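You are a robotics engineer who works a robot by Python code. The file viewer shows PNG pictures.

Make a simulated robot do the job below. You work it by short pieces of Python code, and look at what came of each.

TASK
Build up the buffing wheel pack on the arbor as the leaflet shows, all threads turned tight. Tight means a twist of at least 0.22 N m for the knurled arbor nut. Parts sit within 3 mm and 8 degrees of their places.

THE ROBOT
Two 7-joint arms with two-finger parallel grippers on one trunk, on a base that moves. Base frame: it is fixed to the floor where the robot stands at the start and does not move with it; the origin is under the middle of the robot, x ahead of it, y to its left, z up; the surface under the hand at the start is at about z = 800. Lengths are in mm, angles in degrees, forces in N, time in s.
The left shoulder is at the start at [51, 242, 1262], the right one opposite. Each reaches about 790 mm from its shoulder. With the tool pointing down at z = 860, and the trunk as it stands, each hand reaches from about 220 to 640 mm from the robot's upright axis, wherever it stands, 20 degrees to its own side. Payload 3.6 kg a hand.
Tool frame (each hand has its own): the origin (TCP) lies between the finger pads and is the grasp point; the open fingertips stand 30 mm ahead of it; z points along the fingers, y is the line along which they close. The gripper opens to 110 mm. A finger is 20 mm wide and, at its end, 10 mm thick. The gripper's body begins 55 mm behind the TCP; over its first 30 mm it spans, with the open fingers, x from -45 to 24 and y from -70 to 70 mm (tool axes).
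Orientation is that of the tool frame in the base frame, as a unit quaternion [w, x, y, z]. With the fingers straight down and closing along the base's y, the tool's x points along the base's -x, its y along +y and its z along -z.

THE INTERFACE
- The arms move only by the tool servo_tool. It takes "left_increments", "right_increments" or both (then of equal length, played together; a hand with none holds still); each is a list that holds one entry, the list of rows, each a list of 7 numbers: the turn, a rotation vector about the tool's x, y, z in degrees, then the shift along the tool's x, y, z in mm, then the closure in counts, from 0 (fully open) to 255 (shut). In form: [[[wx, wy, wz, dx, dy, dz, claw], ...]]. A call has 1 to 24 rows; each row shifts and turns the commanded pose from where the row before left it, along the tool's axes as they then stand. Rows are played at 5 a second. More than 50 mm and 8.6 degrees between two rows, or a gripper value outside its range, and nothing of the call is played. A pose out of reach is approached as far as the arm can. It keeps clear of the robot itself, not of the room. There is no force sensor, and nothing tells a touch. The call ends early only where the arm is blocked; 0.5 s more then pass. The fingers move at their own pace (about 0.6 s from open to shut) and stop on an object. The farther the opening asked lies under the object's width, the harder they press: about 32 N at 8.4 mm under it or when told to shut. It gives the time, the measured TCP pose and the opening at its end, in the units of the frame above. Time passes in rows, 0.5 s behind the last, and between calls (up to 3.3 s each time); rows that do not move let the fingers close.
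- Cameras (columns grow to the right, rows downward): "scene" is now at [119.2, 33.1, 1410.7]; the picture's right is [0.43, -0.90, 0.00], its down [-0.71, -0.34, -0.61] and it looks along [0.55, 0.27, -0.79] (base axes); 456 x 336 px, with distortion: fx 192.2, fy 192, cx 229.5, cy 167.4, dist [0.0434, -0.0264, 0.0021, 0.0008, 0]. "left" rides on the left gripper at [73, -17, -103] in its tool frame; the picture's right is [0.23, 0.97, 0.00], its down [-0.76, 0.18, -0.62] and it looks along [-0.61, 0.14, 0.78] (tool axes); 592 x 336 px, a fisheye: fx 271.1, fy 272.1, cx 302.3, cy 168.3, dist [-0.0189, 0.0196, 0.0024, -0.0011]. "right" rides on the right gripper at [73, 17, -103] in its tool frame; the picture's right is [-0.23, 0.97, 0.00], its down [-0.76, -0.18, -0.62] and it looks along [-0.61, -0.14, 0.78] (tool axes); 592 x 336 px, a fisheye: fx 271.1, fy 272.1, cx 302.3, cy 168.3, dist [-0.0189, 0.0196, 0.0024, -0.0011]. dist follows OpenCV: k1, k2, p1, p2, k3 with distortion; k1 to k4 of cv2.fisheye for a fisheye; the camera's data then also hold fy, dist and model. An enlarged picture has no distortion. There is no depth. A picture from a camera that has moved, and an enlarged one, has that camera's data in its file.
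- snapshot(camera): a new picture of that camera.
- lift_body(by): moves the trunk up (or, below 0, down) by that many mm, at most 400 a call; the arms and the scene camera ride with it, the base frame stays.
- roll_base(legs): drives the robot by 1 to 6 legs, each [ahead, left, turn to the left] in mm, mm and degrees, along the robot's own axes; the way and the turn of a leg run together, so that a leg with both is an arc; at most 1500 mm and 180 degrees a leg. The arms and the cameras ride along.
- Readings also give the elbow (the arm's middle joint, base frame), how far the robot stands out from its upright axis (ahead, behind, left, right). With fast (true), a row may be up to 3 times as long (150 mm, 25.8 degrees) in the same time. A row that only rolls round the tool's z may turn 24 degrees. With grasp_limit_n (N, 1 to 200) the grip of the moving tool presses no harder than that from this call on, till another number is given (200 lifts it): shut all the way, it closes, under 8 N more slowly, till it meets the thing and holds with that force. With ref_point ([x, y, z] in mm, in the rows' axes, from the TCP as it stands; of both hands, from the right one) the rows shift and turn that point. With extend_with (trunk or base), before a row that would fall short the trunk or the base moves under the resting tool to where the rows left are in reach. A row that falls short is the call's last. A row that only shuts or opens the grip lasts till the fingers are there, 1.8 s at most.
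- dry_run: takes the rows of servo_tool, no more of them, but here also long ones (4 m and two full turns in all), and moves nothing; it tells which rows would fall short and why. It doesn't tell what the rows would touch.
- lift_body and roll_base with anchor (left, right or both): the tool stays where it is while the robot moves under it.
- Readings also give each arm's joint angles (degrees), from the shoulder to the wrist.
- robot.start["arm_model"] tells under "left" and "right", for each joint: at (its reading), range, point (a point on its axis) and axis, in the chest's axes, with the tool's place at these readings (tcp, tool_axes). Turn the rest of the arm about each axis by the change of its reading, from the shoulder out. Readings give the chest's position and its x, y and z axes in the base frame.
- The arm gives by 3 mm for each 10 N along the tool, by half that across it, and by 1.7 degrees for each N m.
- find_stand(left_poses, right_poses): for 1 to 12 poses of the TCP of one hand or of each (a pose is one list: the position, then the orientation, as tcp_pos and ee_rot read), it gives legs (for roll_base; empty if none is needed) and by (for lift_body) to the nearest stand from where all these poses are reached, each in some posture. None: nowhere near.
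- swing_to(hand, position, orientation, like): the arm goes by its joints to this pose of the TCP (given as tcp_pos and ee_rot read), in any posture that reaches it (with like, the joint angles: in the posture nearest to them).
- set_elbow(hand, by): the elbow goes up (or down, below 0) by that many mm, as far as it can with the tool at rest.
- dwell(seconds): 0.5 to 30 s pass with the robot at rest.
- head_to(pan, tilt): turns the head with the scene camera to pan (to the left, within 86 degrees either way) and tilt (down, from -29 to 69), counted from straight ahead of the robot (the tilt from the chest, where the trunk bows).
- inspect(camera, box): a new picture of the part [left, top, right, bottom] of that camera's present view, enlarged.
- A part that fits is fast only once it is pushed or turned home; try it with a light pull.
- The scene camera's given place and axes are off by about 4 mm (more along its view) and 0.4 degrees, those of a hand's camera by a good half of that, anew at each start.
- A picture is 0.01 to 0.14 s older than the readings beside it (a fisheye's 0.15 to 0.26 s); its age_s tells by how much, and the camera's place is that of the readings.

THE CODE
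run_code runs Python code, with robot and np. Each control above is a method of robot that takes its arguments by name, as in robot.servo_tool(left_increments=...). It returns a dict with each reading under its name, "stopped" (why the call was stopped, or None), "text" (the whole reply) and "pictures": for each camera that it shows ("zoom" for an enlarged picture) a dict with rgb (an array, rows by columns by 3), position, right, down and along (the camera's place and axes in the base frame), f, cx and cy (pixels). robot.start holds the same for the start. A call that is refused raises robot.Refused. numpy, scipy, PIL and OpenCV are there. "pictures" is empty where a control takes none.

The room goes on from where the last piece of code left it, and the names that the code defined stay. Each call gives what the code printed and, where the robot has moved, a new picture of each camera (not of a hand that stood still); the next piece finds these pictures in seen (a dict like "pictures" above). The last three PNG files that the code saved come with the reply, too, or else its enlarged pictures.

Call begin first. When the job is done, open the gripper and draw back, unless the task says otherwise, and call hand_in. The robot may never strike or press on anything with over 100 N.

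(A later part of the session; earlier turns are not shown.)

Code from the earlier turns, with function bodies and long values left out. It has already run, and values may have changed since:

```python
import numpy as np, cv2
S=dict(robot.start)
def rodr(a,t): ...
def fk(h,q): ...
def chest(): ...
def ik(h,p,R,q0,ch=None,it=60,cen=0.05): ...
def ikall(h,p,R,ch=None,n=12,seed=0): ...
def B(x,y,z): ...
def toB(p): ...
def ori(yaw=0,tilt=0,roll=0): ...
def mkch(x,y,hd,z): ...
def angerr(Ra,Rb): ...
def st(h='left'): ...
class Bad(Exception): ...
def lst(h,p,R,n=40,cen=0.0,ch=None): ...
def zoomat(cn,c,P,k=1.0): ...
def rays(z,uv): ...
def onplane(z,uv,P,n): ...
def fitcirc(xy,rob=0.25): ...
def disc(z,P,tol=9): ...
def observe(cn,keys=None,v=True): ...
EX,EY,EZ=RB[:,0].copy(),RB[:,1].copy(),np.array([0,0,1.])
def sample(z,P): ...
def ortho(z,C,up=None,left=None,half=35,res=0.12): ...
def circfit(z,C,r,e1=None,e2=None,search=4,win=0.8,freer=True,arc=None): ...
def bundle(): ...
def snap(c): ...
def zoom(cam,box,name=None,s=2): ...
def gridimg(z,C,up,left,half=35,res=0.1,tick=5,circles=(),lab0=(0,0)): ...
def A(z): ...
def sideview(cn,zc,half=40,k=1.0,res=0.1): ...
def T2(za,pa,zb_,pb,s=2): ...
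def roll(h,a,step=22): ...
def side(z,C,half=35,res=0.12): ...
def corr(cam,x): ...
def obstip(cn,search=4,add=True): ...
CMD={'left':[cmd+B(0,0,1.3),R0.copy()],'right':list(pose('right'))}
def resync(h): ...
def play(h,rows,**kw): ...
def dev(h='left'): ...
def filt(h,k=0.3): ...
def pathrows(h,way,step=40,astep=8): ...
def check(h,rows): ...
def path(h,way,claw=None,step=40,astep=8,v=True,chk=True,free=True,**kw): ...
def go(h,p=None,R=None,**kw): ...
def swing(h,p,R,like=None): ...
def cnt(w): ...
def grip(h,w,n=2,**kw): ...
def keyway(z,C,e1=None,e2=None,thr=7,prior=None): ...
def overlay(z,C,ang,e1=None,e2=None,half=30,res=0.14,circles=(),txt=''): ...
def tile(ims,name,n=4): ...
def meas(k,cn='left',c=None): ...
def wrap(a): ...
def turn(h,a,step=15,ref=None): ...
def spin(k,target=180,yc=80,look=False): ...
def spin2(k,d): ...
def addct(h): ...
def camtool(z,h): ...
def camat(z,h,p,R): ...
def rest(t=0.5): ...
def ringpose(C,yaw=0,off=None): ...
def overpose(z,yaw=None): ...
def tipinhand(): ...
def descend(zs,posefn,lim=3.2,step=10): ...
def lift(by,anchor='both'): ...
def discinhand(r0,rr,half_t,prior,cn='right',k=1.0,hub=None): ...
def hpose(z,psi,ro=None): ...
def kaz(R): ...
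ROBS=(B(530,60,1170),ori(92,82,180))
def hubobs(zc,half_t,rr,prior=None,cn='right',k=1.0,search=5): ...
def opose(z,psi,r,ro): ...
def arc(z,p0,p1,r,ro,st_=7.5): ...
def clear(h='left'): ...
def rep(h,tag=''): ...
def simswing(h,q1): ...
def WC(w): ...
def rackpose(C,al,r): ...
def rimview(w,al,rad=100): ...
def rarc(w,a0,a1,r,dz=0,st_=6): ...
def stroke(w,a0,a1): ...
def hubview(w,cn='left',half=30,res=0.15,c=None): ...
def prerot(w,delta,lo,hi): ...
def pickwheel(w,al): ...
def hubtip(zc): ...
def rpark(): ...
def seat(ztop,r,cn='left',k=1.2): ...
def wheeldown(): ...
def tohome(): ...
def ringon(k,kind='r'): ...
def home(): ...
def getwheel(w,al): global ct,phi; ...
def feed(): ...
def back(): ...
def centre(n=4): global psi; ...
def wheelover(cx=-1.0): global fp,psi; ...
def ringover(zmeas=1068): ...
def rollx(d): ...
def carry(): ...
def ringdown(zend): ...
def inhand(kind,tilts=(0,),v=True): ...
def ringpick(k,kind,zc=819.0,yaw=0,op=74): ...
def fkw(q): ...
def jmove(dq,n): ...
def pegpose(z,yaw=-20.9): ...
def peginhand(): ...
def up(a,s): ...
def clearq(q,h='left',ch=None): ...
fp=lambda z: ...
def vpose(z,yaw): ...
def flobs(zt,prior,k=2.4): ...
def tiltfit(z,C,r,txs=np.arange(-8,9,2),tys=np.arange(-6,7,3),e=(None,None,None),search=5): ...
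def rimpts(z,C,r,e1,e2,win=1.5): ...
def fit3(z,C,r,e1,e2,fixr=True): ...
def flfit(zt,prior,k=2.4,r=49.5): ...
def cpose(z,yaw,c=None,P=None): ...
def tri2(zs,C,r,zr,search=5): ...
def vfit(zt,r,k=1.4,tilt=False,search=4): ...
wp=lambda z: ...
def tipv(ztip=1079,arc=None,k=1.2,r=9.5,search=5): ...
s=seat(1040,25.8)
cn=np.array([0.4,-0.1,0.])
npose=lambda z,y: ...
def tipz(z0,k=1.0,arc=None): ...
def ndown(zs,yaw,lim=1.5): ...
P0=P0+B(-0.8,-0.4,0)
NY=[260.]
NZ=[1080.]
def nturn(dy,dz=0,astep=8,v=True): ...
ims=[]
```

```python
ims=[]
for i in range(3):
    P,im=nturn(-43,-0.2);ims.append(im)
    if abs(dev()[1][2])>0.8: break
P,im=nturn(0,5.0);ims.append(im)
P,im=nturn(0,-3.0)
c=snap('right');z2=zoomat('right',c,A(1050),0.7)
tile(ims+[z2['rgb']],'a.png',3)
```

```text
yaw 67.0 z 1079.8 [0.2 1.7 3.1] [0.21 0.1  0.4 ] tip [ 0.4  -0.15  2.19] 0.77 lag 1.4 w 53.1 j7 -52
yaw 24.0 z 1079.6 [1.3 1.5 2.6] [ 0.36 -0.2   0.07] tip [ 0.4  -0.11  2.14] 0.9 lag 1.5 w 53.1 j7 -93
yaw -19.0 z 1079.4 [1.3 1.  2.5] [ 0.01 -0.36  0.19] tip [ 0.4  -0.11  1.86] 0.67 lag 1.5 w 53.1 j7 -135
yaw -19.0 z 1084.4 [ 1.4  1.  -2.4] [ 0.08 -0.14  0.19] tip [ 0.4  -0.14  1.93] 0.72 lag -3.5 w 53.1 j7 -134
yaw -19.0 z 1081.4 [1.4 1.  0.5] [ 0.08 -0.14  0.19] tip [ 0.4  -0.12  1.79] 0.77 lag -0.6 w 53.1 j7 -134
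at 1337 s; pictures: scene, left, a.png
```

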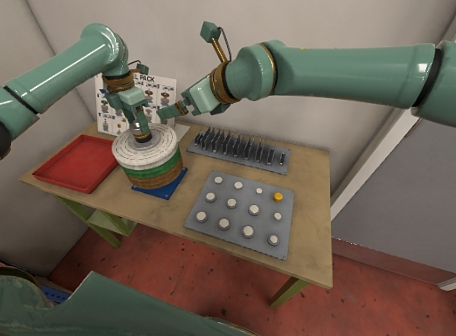

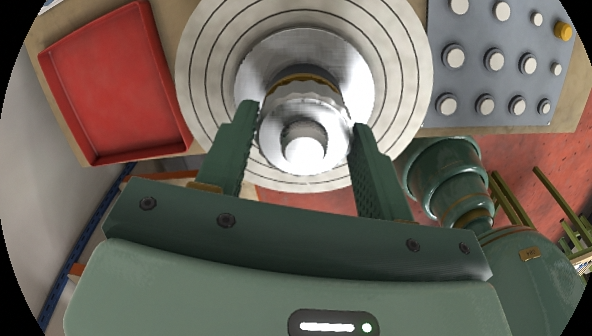

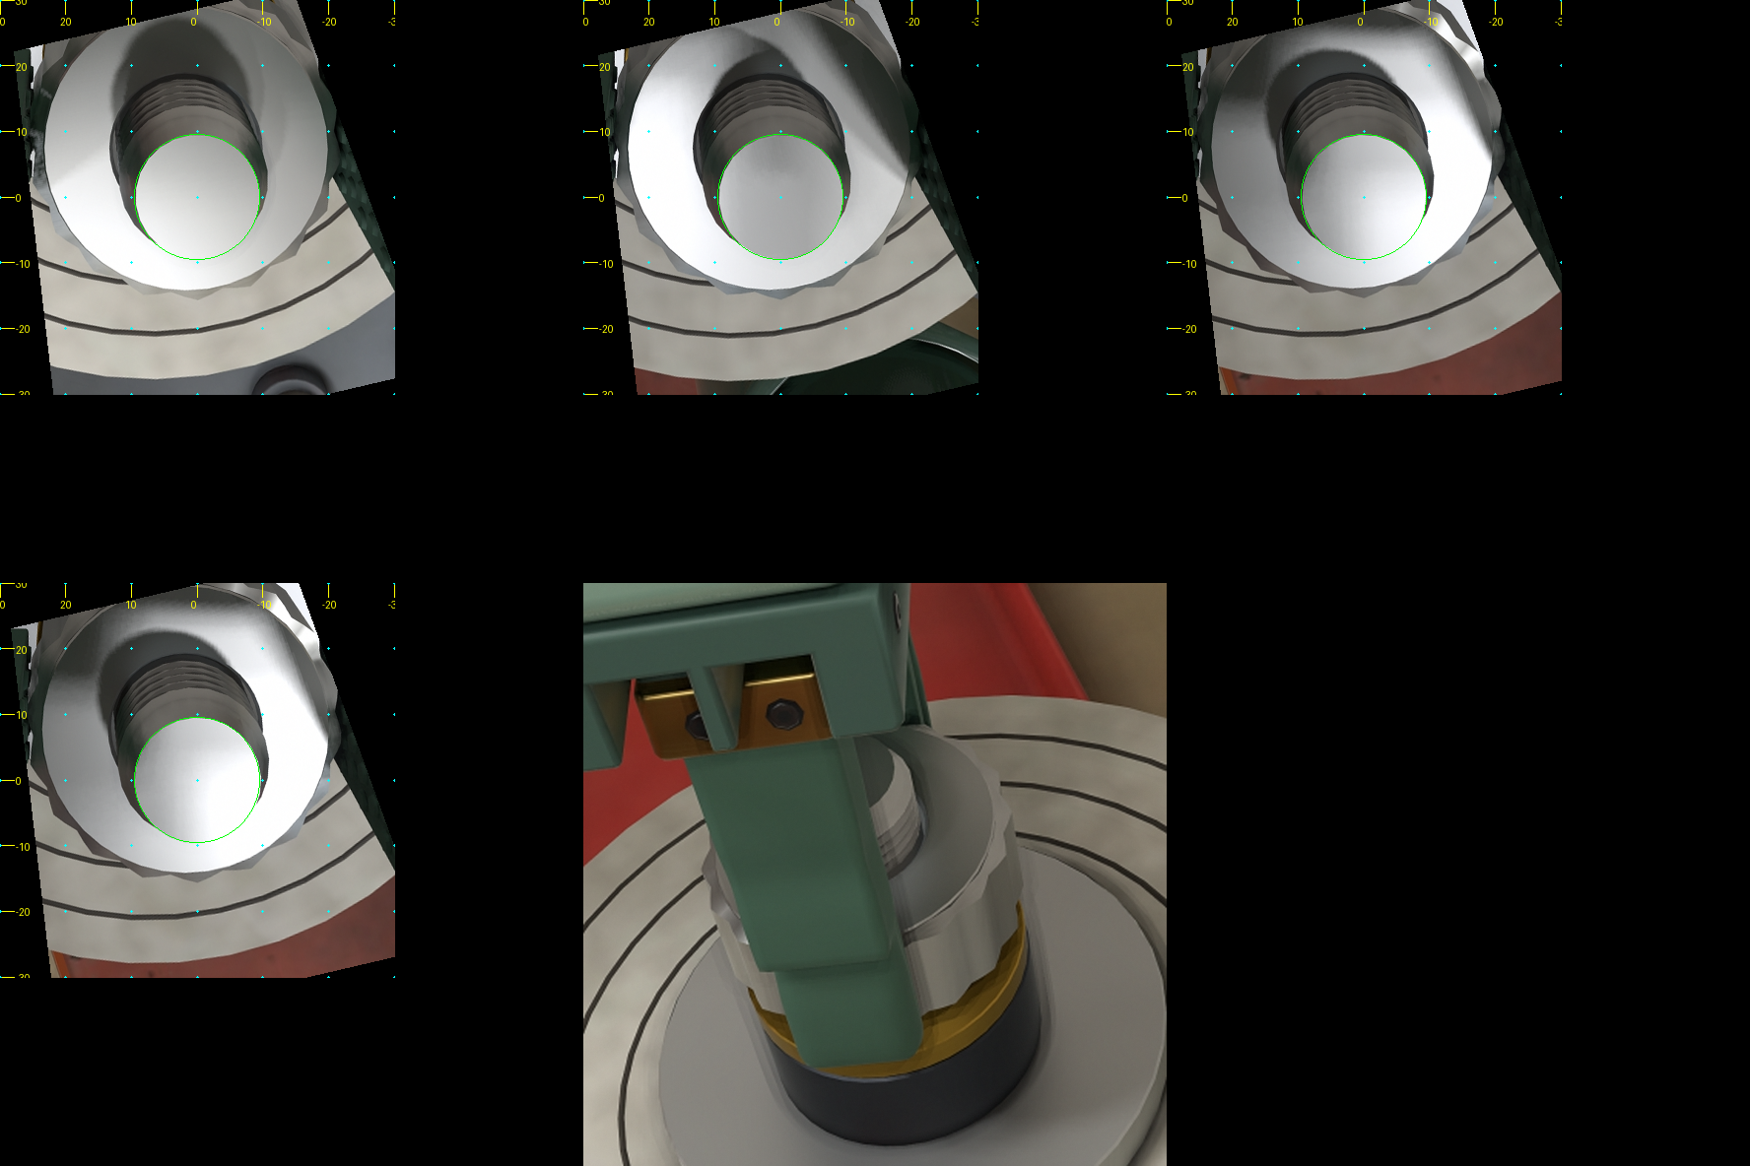

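```python
cr=np.array([-0.5,0.,0.]);P0=P0+B(-0.3,0.6,0)
npose=lambda z,y:cpose(z,y,c=cr)
def rewind(y=275,lim=15):
    grip('left',68,3,grasp_limit_n=200)
    turn('left',y-NY[0],step=22);NY[0]=y
    go('left',*npose(NZ[0],y),free=False,v=False);rest()
    w=grip('left',0,3,grasp_limit_n=lim);rest()
    d,im,z=vfit(14,23.7,tilt=False,k=1.5);cn[:2]=d[0][:2]*0+cn[:2]
    P,d2,z=tipz(NZ[0]-1079.,arc=(0,360));print('regrip w',w,dev()[0].round(1),dev()[1].round(2),'tip',P.round(2),'protrusion~',round(14-P[2]+(d[0][0]-0.4)/-0.62,2))
def stroke(n=10,da=-30,tl=0.65):
    for i in range(n):
        P,im=nturn(da,da/360*2.0)
        if abs(dev()[1][2])>tl: print('TORQUE');return False
    return True
rewind();ok=stroke()
```

```text
vfit [ 0.26 -0.2  14.  ] r 23.7 0.33 
regrip w 53.6 [ 0.6 -0.1  2.4] [-0.09 -0.07  0.22] tip [ 0.4  -0.59  2.03] protrusion~ 12.2
yaw 245 z 1081.2 [-1.2  0.2  2.3] [-0.26  0.    0.29] tip [ 0.4  -0.48  2.23] 0.61 lag 0.0 w 53.6 j7 119
yaw 215 z 1081.1 [-1.1  0.1  3.4] [-0.13  0.09  0.18] tip [ 0.4  -0.36  2.02] 0.84 lag -0.0 w 53.6 j7 90
yaw 185 z 1080.9 [-0.6  0.1  3. ] [-0.03 -0.34  0.34] tip [ 0.4  -0.33  1.84] 0.54 lag -0.1 w 53.6 j7 61
yaw 155 z 1080.7 [-0.8  2.6  2.2] [-0.15 -0.43  0.22] tip [ 0.4  -0.35  1.61] 0.48 lag -0.1 w 53.6 j7 32
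yaw 125 z 1080.6 [-0.3  1.3  2.8] [-0.06 -0.09  0.25] tip [ 0.4  -0.44  0.55] 0.58 lag -1.0 w 53.6 j7 3
yaw 95 z 1080.4 [0.1 0.7 2. ] [0.09 0.07 0.38] tip [ 0.4  -0.55  0.75] 0.45 lag -0.6 w 53.6 j7 -25
yaw 65 z 1080.2 [0.9 0.6 2.8] [ 0.25 -0.52  0.29] tip [ 0.4  -0.4   0.75] 0.64 lag -0.5 w 53.6 j7 -54
yaw 35 z 1080.1 [1.7 1.2 2.7] [ 0.04 -0.23  0.44] tip [ 0.4  -0.29  1.04] 0.64 lag -0.0 w 53.5 j7 -83
yaw 5 z 1079.9 [0.2 1.7 1.8] [-0.02 -0.23  0.23] tip [0.4  0.05 3.18] 0.49 lag 2.3 w 53.4 j7 -112
yaw -25 z 1079.7 [0.2 2.  1.9] [-0.18 -0.18  0.09] tip [0.4  0.08 3.02] 0.51 lag 2.3 w 53.4 j7 -140
at 1361 s; pictures: scene, left, 2855_zoom.png, 2860_zoom.png, 2865_zoom.png
```

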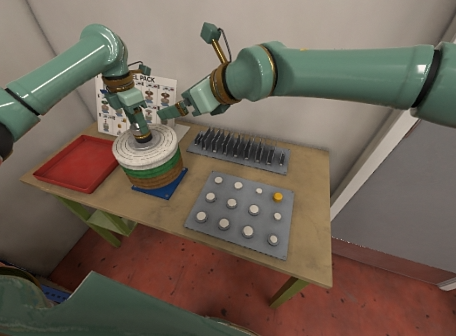

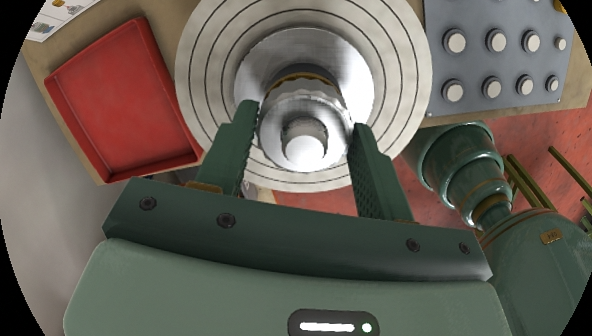

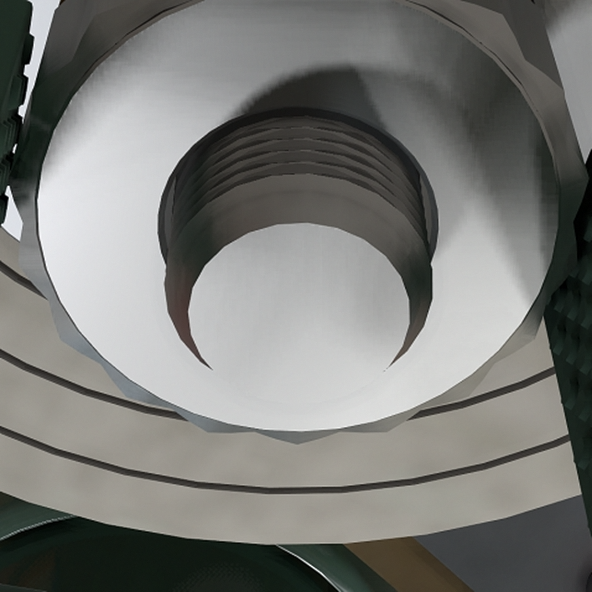

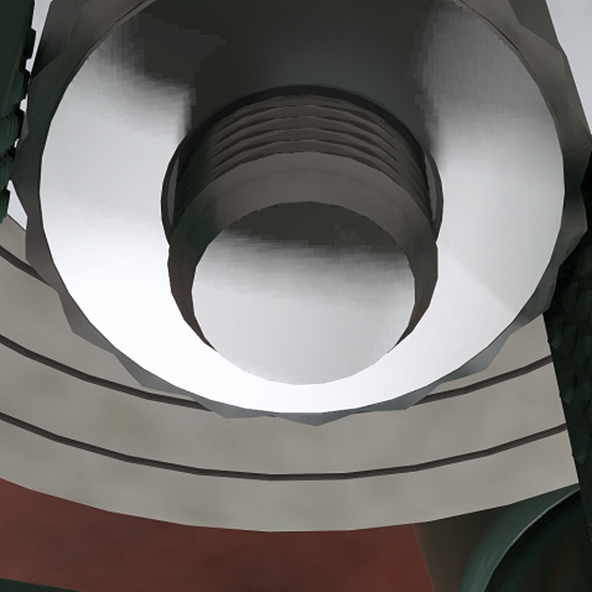

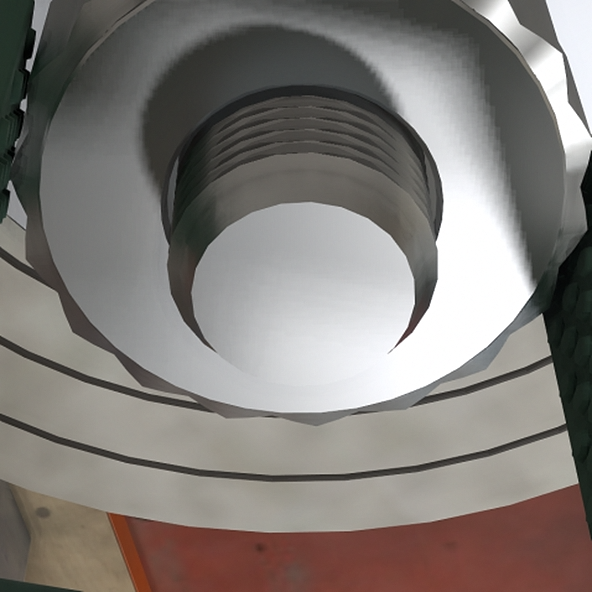

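```python
E1=np.array([1.,0,0]);E2=np.array([0,-1.,0])
def protr(zn=14.5,pr=None,show=False):
    c=camtool(snap('left'),'left');C0=np.array([0.5,0,zn])
    z=camtool(zoomat('left',c,C0-[3,0,3],1.45),'left')
    d=circfit(z,C0,23.7,E1,E2,search=4,win=0.5,freer=False)
    pr=PR[0] if pr is None else pr
    t=circfit(z,d[0]-[0,0,pr],9.45,E1,E2,search=2.5,win=0.6,freer=False)
    o=z['position'];v=t[0]-o;P=o+v*(d[0][0]-o[0])/v[0];PR[0]=d[0][2]-P[2]
    # flute phase
    th=np.radians(np.arange(0,360,1.));
    if show: return d,t,overlay(z,d[0],None,E1,E2,half=33,res=0.11,circles=[23.7])
    return d,t
PR=[13.5]
def nturn(dy,dz=0,astep=8,v=True,meas=True):
    n=max(1,int(np.ceil(abs(dy)/astep)));y0,z0=NY[0],NZ[0]
    way=[npose(z0+dz*(i+1)/n,y0+dy*(i+1)/n) for i in range(n)]
    path('left',way,step=5,astep=8.3,free=False,v=False,chk=False);NY[0]+=dy;NZ[0]+=dz
    s=''
    if meas:
        rest();d,t=protr();s=f'nut {d[0][:2].round(1)} {d[2]:.2f} protr {PR[0]:.2f} {t[2]:.2f}'
    if v: print('yaw',round(NY[0],1),'z',round(NZ[0],1),dev()[0].round(1),dev()[1].round(2),s,'w',S['left_width'])
def rewind(y=275,lim=18):
    grip('left',68,3,grasp_limit_n=200)
    turn('left',y-NY[0],step=22);NY[0]=y
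    go('left',*npose(NZ[0],y),free=False,v=False);rest()
    w=grip('left',0,3,grasp_limit_n=lim);nturn(0)
def stroke(n=10,da=-30,tl=0.65,every=3):
    for i in range(n):
        nturn(da,da/360*2.0,meas=(i%every==0))
        if abs(dev()[1][2])>tl: print('TORQUE');return False
    return True
nturn(0);NZ[0]+=0.7
rewind();ok=stroke()
if ok: rewind();ok=stroke()
d,t,im=protr(show=True);c=snap('right');z2=zoomat('right',c,A(1050),0.7)
tile([im,z2['rgb']],'a.png')
```

```text
yaw -25 z 1079.7 [0.2 2.  1.9] [-0.18 -0.18  0.09] nut [ 2.2 -0.1] 0.50 protr 14.30 0.44 w 53.4
yaw 275 z 1080.4 [1.1 0.8 3.6] [ 0.16 -0.01  0.22] nut [ 2.2 -1.3] 0.31 protr 13.30 0.42 w 53.9
yaw 245 z 1080.3 [1.2 0.6 3.6] [ 0.4  -0.32  0.13] nut [ 2.1 -1.3] 0.37 protr 12.28 0.43 w 53.9
yaw 215 z 1080.1 [1.3 0.6 3.6] [ 0.02 -0.11  0.44]  w 53.9
yaw 185 z 1079.9 [ 0.5 -0.2  4.6] [-0.16 -0.56  0.34]  w 53.9
yaw 155 z 1079.8 [ 0.5 -0.3  4.6] [-0.11 -0.32  0.22] nut [ 2.1 -1.3] 0.34 protr 14.19 0.38 w 53.9
yaw 125 z 1079.6 [ 0.5 -0.2  4.7] [ 0.03 -0.16  0.29]  w 53.9
yaw 95 z 1079.4 [0.6 0.6 4.5] [-0.17 -0.15  0.38]  w 53.9
yaw 65 z 1079.3 [0.6 0.7 4.4] [-0.15  0.05  0.29] nut [1.8 0. ] 0.43 protr 14.52 0.38 w 53.9
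yaw 35 z 1079.1 [-0.3  0.4  4.4] [-0.25  0.07  0.44]  w 53.9
yaw 5 z 1078.9 [-0.3  0.3  4.4] [-0.22  0.13  0.7 ]  w 53.9
TORQUE
at 1382 s; pictures: scene, left, a.png
```

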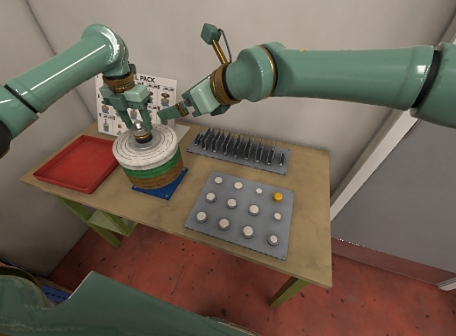

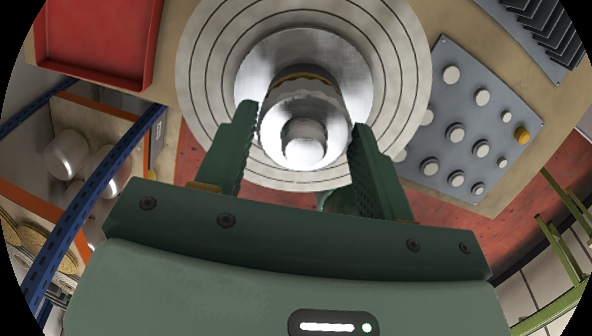

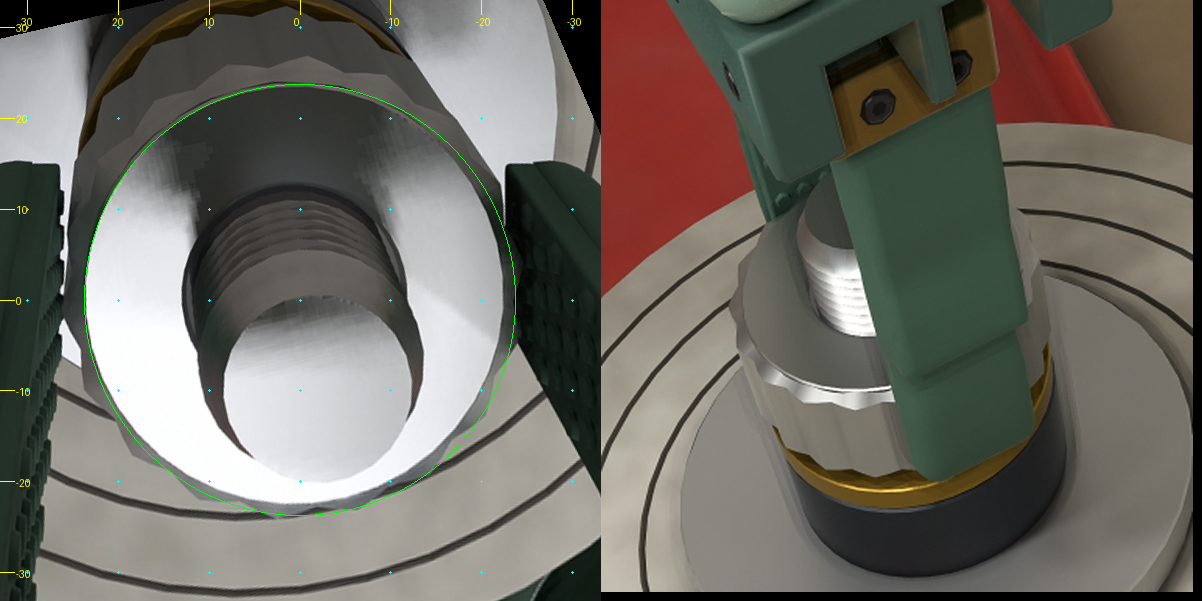

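```python
grip('left',68,3,grasp_limit_n=200);rest();print(dev())
RLOW=(B(525,125,993),ori(92,101,180))
path('right',[ROBS,(B(530,50,1080),ori(92,92,180)),(B(528,70,1000),ori(92,100,180)),RLOW],step=25);rest()
s,z=sideview('right',1048,42,0.6,0.1);tile([s],'a.png')
```

```text
(array([-0.58,  0.72,  5.27]), array([-0.11,  0.12,  0.11]))
right hand would fall short: row 12, 13, 14, 15 (row 12: the arm is stretched; short by 5.0 mm and 0.0 degrees; the last pose is in reach with the trunk moved by -150.0 mm; with extend_with the robot looks for a place from which the rows are in reach)
Traceback (most recent call last):
  File "code170", line 3, in <module>
    path('right',[ROBS,(B(530,50,1080),ori(92,92,180)),(B(528,70,1000),ori(92,100,180)),RLOW],step=25);rest()
    ~~~~^^^^^^^^^^^^^^^^^^^^^^^^^^^^^^^^^^^^^^^^^^^^^^^^^^^^^^^^^^^^^^^^^^^^^^^^^^^^^^^^^^^^^^^^^^^^^^
  File "code41", line 40, in path
    if chk: check(h,rows)
            ~~~~~^^^^^^^^
  File "code41", line 34, in check
    if 'every row is in reach' not in t: print(t); raise Bad('dry')
                                                   ^^^^^^^^^^^^^^^^
Bad: dry
at 1383 s; pictures: scene, left
```

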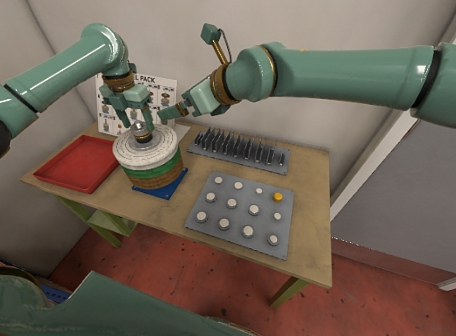

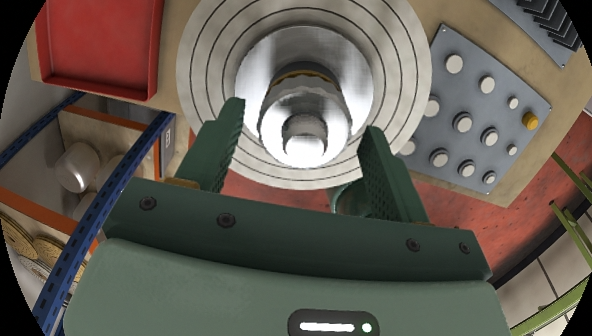

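```python
filt('left',0.8);NZ[0]=CMD['left'][0][2];print(NZ,dev())
RLOW=(B(440,135,993),ori(69,101,180))
RMID=(B(460,60,1110),ori(75,90,180))
path('right',[ROBS,RMID,(B(425,85,1010),ori(69,99,180)),RLOW],step=25);rest()
s,z=sideview('right',1048,42,0.6,0.1);tile([s],'a.png')
```

```text
[np.float64(1083.1466666666663)] (array([-0.12,  0.14,  1.05]), array([-0.02,  0.02,  0.02]))
 right B [441.0, 137.1, 991.9] dev [1.0, 2.1, -1.1] [0.2, -0.2, 0.1] w 110.1 q [56, -5, -97, 65, -99, -35, -8] elb [293, -296, 1061] clr 243
at 1387 s; pictures: scene, right, a.png
```

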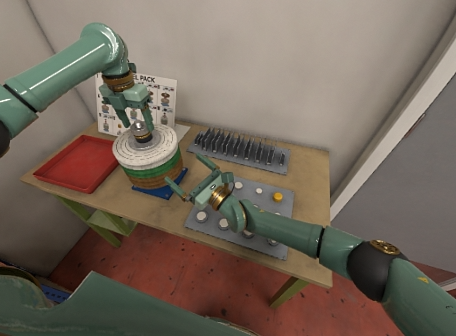

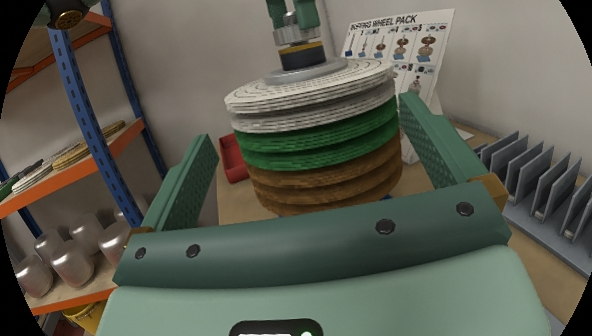

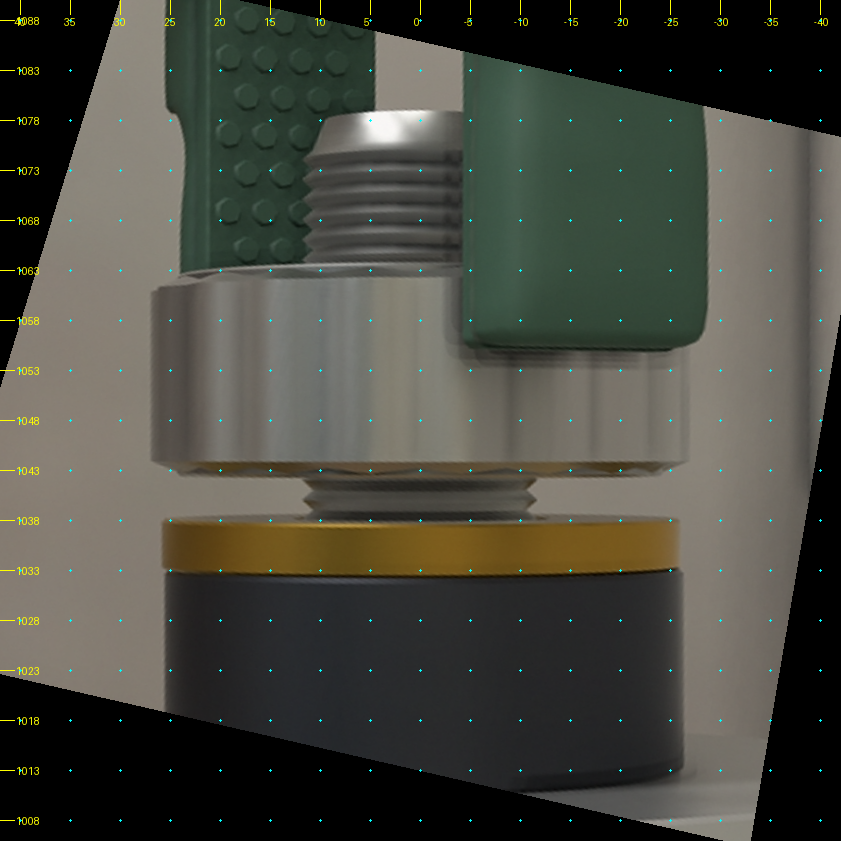

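```python
def sv(half=36,res=0.12,zc=1048):
    s,z=sideview('right',zc,half,0.6,res);return s
def rewind(y=275,lim=18,z=None):
    grip('left',68,3,grasp_limit_n=200)
    turn('left',y-NY[0],step=22);NY[0]=y;rest();filt('left',0.6)
    if z is not None: NZ[0]=z
    go('left',*npose(NZ[0],y),free=False,v=False);rest();print('free',dev()[0].round(1),dev()[1].round(2))
    w=grip('left',0,3,grasp_limit_n=lim);nturn(0,meas=False)
def stroke(n=10,da=-30,tl=0.9):
    for i in range(n):
        nturn(da,da/360*2.0,meas=False)
        if abs(dev()[1][2])>tl: print('TORQUE');return False
    return True
ims=[]
rewind(z=1077);ok=stroke();rest();ims.append(sv())
if ok:
    rewind();ok=stroke();rest();ims.append(sv())
tile(ims,'a.png')
```

```text
free [-0.6 -1.8  0.8] [ 0.   -0.    0.22]
yaw 275 z 1077 [ 0.9 -2.1  0.4] [ 0.  -0.  -0.2]  w 53.4
yaw 245 z 1076.8 [ 0.1 -0.5  1.6] [-0.    0.   -0.03]  w 53.4
yaw 215 z 1076.7 [-0.9 -0.7  1.5] [-0.09 -0.13 -0.33]  w 53.4
yaw 185 z 1076.5 [-1.8 -0.2  1.2] [ 0.12  0.11 -0.36]  w 53.4
yaw 155 z 1076.3 [-0.4  1.3  1.1] [ 0.11 -0.04 -0.02]  w 53.4
yaw 125 z 1076.2 [-0.6  1.5  0.6] [0.16 0.03 0.04]  w 53.4
yaw 95 z 1076.0 [ 0.8  2.1 -0.2] [ 0.24 -0.1  -0.2 ]  w 53.4
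yaw 65 z 1075.8 [1.9 0.7 1.1] [ 0.25 -0.26 -0.2 ]  w 53.4
yaw 35 z 1075.7 [ 1.  -0.3  1.4] [ 0.22 -0.54 -0.18]  w 53.4
yaw 5 z 1075.5 [ 1.9 -0.2  1.9] [-0.02 -0.23 -0.11]  w 53.4
yaw -25 z 1075.3 [1.6 1.1 1.2] [-0.11 -0.32 -0.25]  w 53.4
free [ 0.4 -0.7  0.6] [ 0.17  0.15 -0.2 ]
yaw 275 z 1075.3 [ 0.2 -0.2  0.7] [-0.1  -0.24 -0.2 ]  w 53.6
yaw 245 z 1075.2 [ 0.2 -0.   0.9] [-0.16 -0.2  -0.03]  w 53.6
yaw 215 z 1075.0 [0.1 0.1 0.9] [-0.07 -0.25  0.03]  w 53.6
yaw 185 z 1074.8 [0.  0.5 0.4] [-0.25 -0.21  0.23]  w 53.6
yaw 155 z 1074.7 [1.  0.4 0.7] [-0.25 -0.03  0.09]  w 53.6
yaw 125 z 1074.5 [1.2 0.6 0.7] [-0.38 -0.15  0.5 ]  w 53.6
yaw 95 z 1074.3 [0.5 0.9 1.1] [-0.09 -0.07  0.12]  w 53.6
yaw 65 z 1074.2 [1.1 0.7 0.2] [-0.15  0.05  0.45]  w 53.6
yaw 35 z 1074.0 [1.1 0.4 0.2] [ 0.04 -0.23  0.03]  w 53.6
yaw 5 z 1073.8 [1.7 0.9 0.6] [-0.14 -0.33  0.45]  w 53.6
yaw -25 z 1073.7 [-0.2 -0.   2.1] [ 0.03 -0.25  0.79]  w 53.2
at 1426 s; pictures: scene, left, a.png
```

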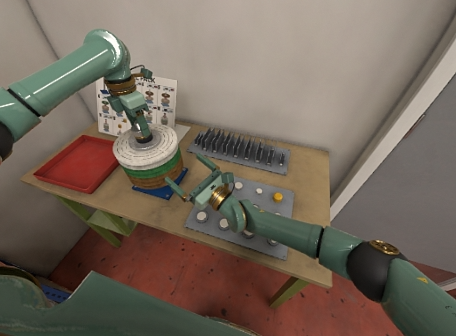

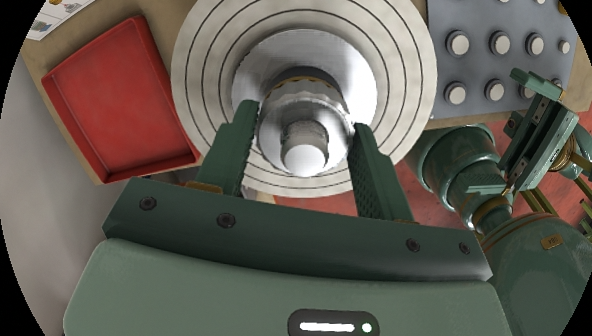

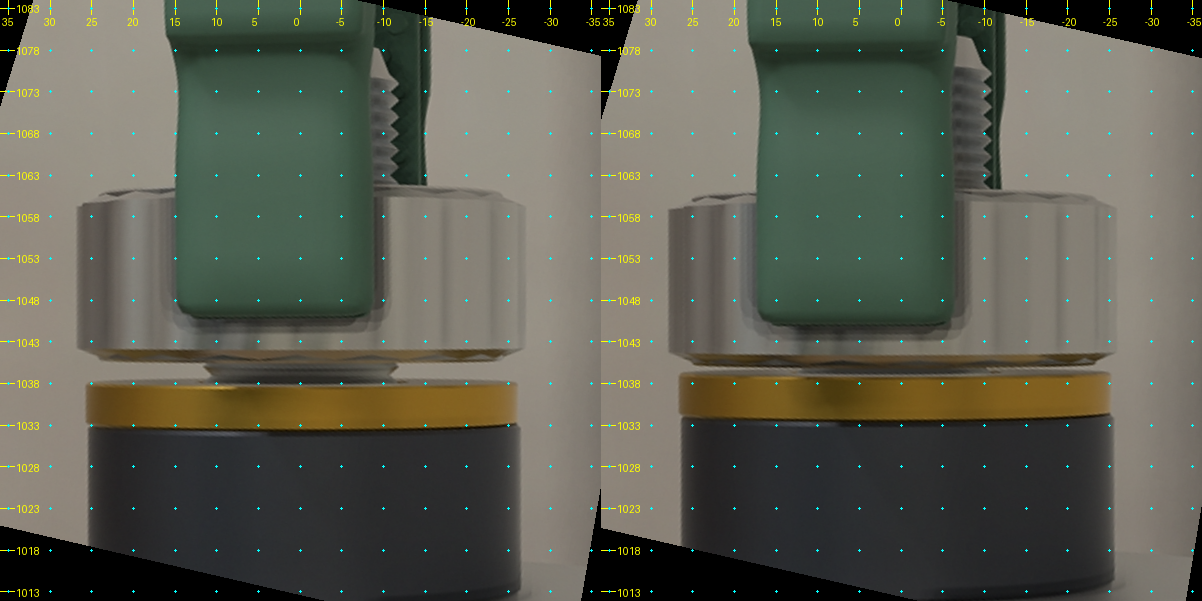

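```python
def inh():
    c=camtool(snap('left'),'left');C0=np.array([0.5,0,14.]);z=camtool(zoomat('left',c,C0,1.5),'left')
    return gridimg(z,C0,E1,E2,half=36,res=0.2,tick=10)
rewind(z=1073.5)
ims=[inh()];side=[]
for i in range(14):
    nturn(-15,-15/360*2.0,meas=False);rest();a=dev()[1][2];print('   rest',round(a,2));ims.append(inh())
    if i%4==3: side.append(sv())
    if a>1.2: break
side.append(sv())
tile(ims,'a.png',5);tile(side,'b.png',3)
```

```text
free [-1.  -1.4  0.8] [-0.17 -0.15  0.06]
yaw 275 z 1073.5 [-0.3 -0.8  1.8] [-0.09 -0.07  0.06]  w 53.5
yaw 260 z 1073.4 [0.7 0.4 0.3] [-0.16  0.03  0.78]  w 53.2
   rest 0.78
yaw 245 z 1073.3 [0.6 0.3 0.3] [-0.05  0.1   0.29]  w 53.6
   rest 0.29
yaw 230 z 1073.3 [ 0.4 -0.   0.4] [-0.07 -0.14  0.42]  w 53.7
   rest 0.42
yaw 215 z 1073.2 [ 0.  -0.5  1.7] [0.11 0.02 0.54]  w 53.6
   rest 0.54
yaw 200 z 1073.1 [-0.1 -0.4  1.8] [-0.   0.   0.8]  w 53.5
   rest 0.69
yaw 185 z 1073.0 [-0.6 -0.7  1.5] [-0.02 -0.23  1.04]  w 53.6
   rest 0.81
yaw 170 z 1072.9 [-1.1 -0.3  1.6] [ 0.11 -0.02  0.47]  w 53.3
   rest 0.47
yaw 155 z 1072.8 [-0.6 -0.   1.7] [-0.    0.    0.22]  w 53.8
   rest 0.09
yaw 140 z 1072.8 [-0.6  0.7  1.5] [-0.1  -0.2   0.71]  w 53.6
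   rest 0.71
yaw 125 z 1072.7 [ 0.2 -1.7  1.6] [-0.    0.    0.87]  w 53.6
   rest 0.87
yaw 110 z 1072.6 [ 0.1 -1.5  2. ] [ 0.01 -0.16  0.97]  w 53.5
   rest 0.97
yaw 95 z 1072.5 [-0.4  1.5  2.4] [-0.01 -0.16  0.95]  w 53.2
   rest 0.79
yaw 80 z 1072.4 [-0.3  0.9  2.2] [-0.13 -0.22  0.21]  w 53.4
   rest 0.21
yaw 65 z 1072.3 [ 0.8 -0.1  2.1] [-0.05  0.1  -0.03]  w 53.4
   rest -0.03
at 1451 s; pictures: scene, left, a.png, b.png
```

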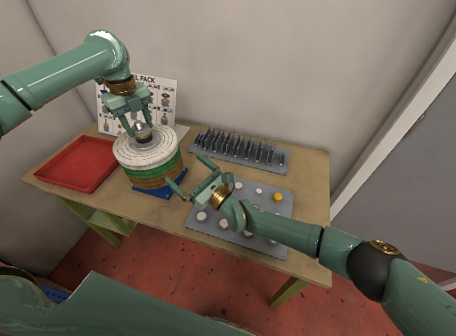

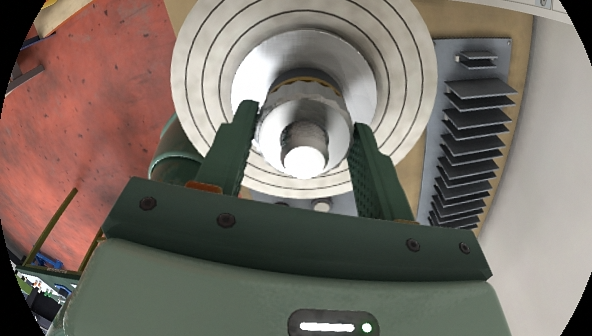

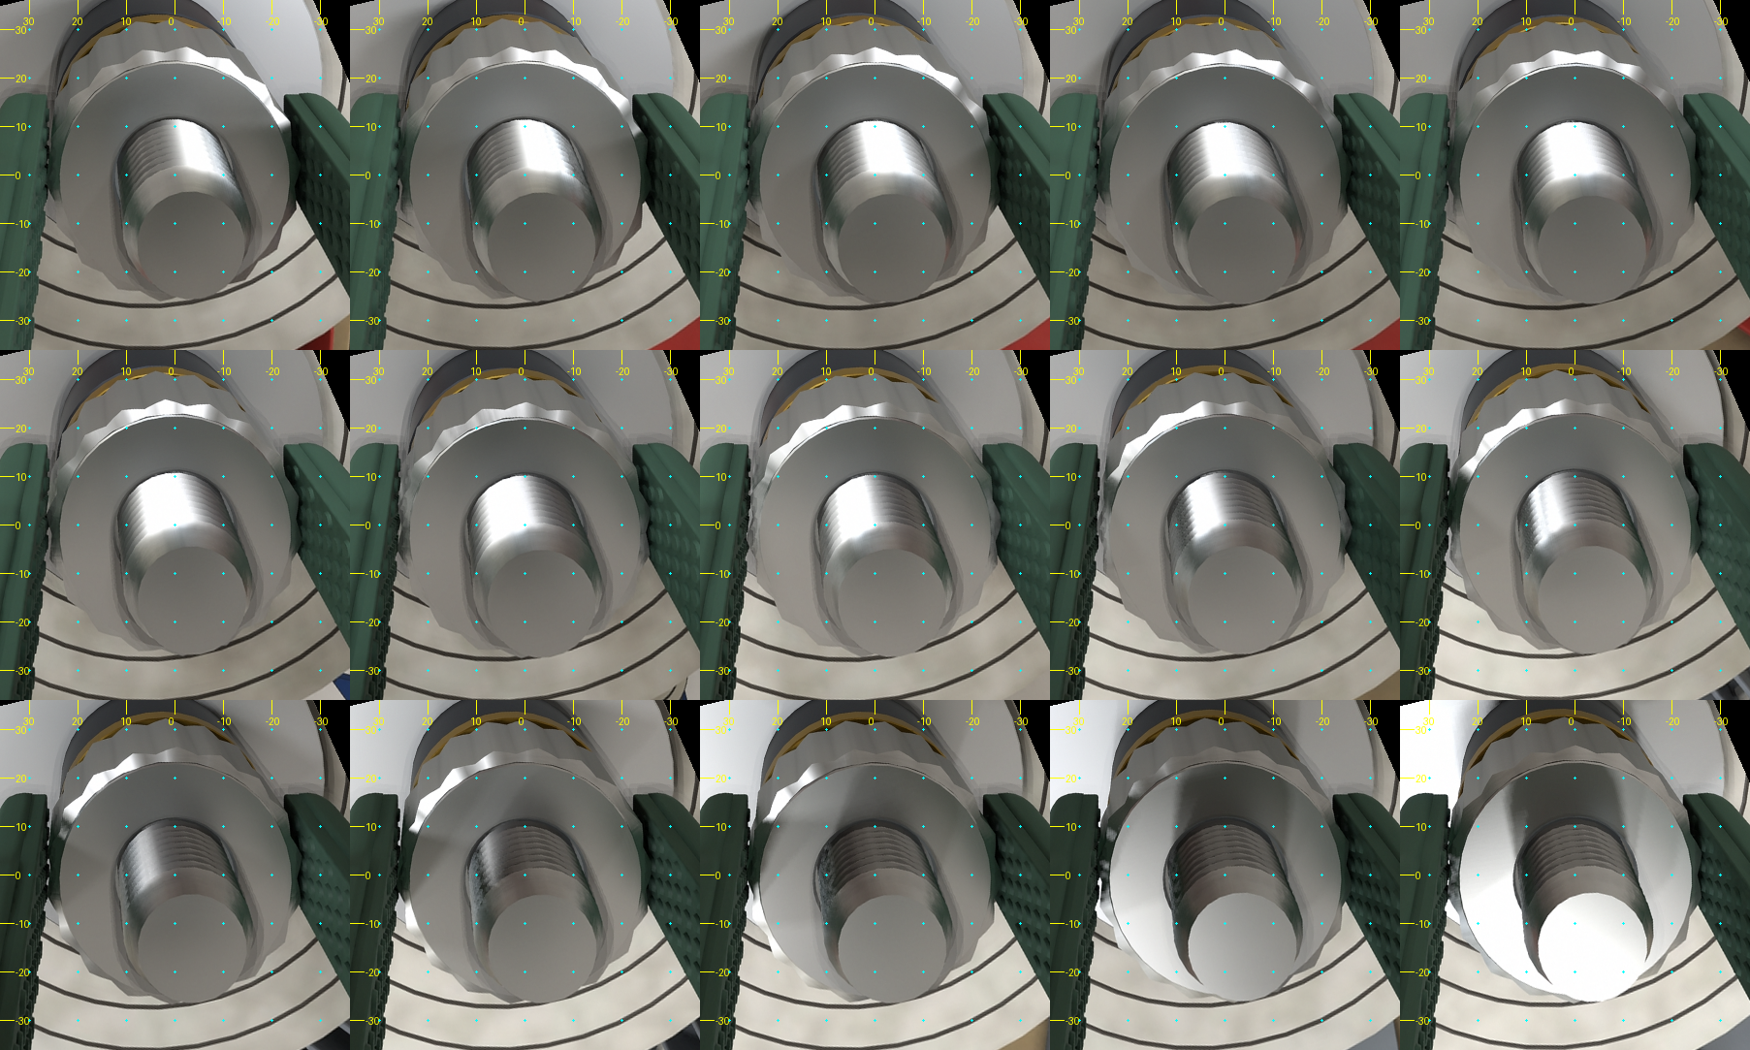

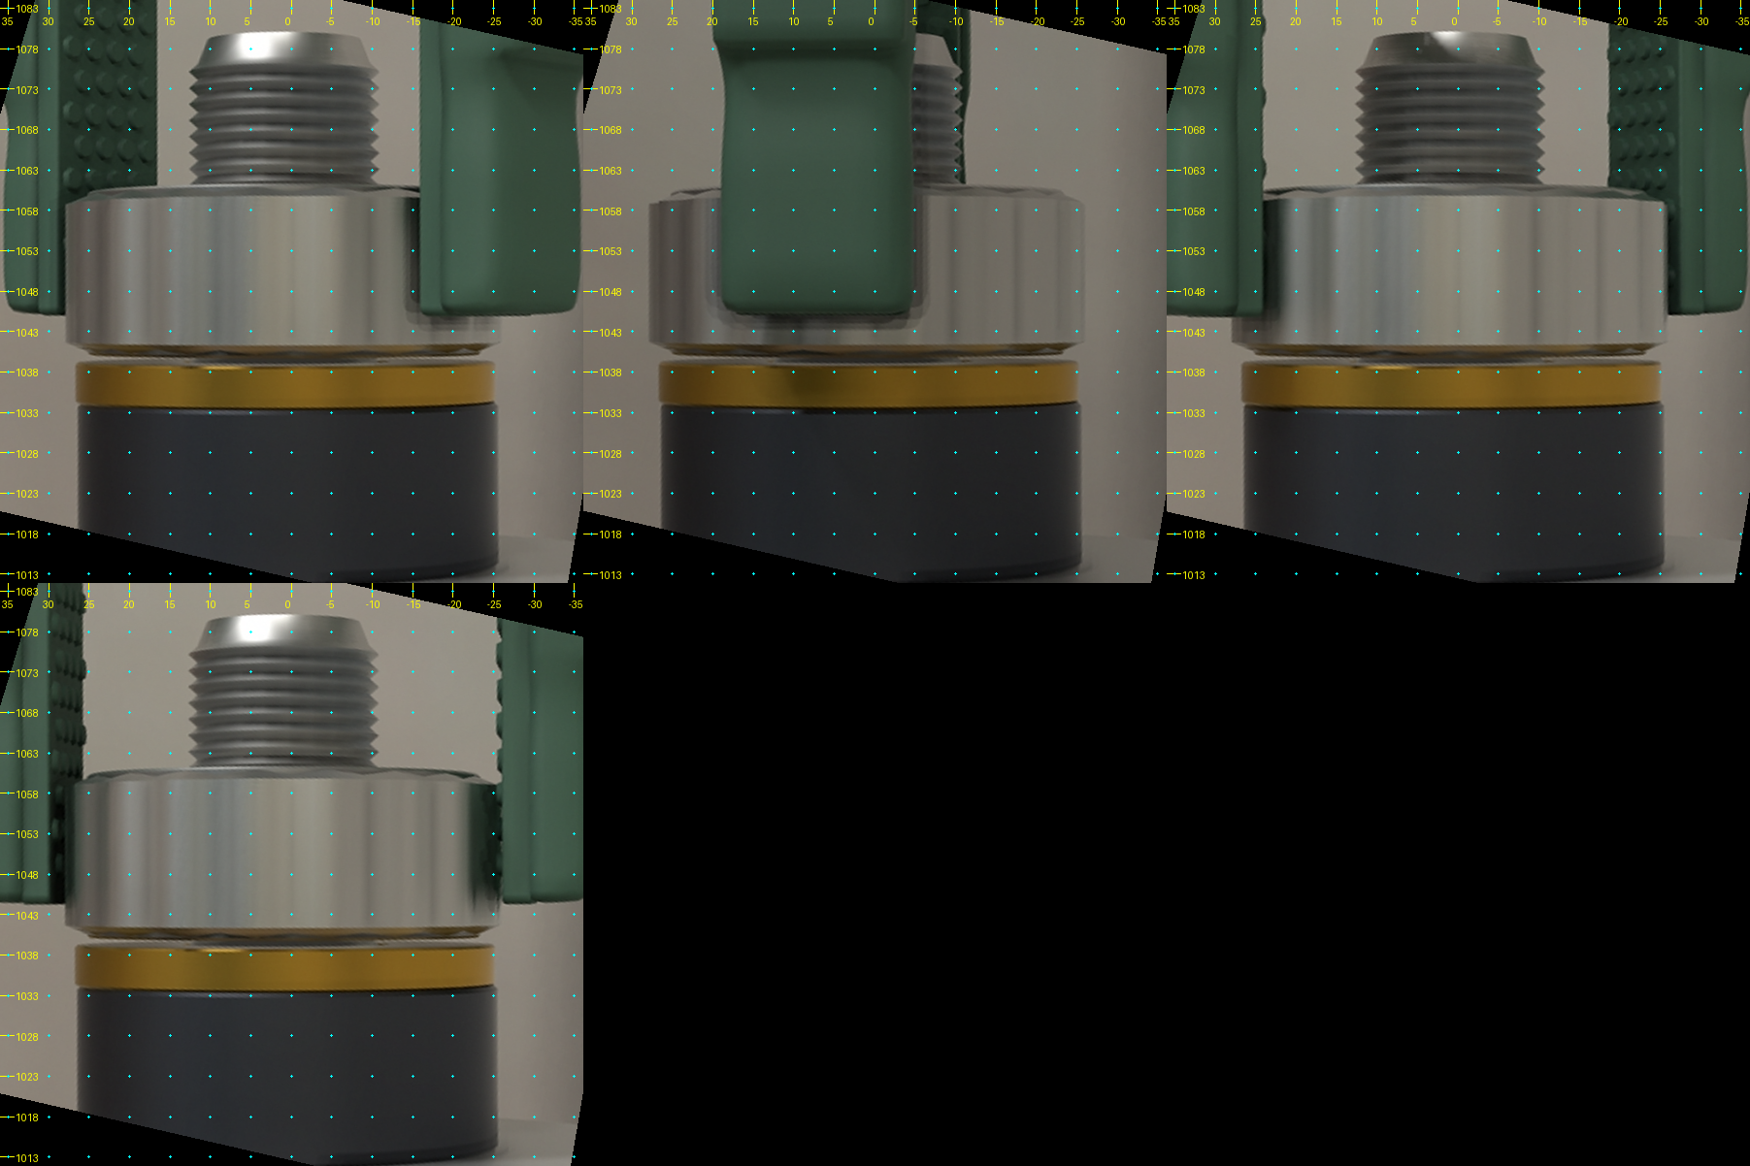

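```python
grip('left',68,3,grasp_limit_n=200)
turn('left',30,step=15);NY[0]+=30;rest();filt('left',0.6);NZ[0]=1073.5
go('left',*npose(NZ[0],NY[0]),free=False,v=False)
# free reference: turn 3 degree steps with open fingers
ref=[]
for i in range(3):
    nturn(-3,meas=False,v=False);rest();ref.append(dev()[1][2])
print('free',np.round(ref,2))
def front():
    c=snap('right');z=zoomat('right',c,A(1048),0.45);d=A(1048)-c['position'];d[2]=0;d/=np.linalg.norm(d)
    return gridimg(z,A(1048),EZ,np.cross(EZ,d),22,0.08,lab0=(1048,0))
ims=[front()]
w=grip('left',0,3,grasp_limit_n=200);rest();print(w,dev())
for i in range(8):
    nturn(-2.5,meas=False,v=False);rest();a=dev()[1][2];print(round(NY[0],1),round(a,2),dev()[0].round(1),S['left_width'])
    if i in(1,3,5,7): ims.append(front())
    if a>2.0: ims.append(front());break
tile(ims,'a.png',3)
```

```text
free [0.17 0.07 0.23]
53.5 (array([ 1.31, -0.19,  1.3 ]), array([0.25, 0.04, 0.14]))
83.5 0.85 [1.4 0.2 1.4] 53.3
81.0 0.75 [1.5 0.3 1.4] 53.0
78.5 1.23 [ 1.4 -0.4  1.4] 52.8
76.0 1.62 [1.5 0.3 1.5] 52.8
73.5 1.69 [ 1.4 -0.2  1.5] 53.2
71.0 1.03 [ 1.4 -0.1  1.5] 53.3
68.5 0.77 [ 1.4 -0.2  1.3] 53.1
66.0 0.92 [ 1.5 -0.1  1.4] 53.2
at 1466 s; pictures: scene, a.png
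```

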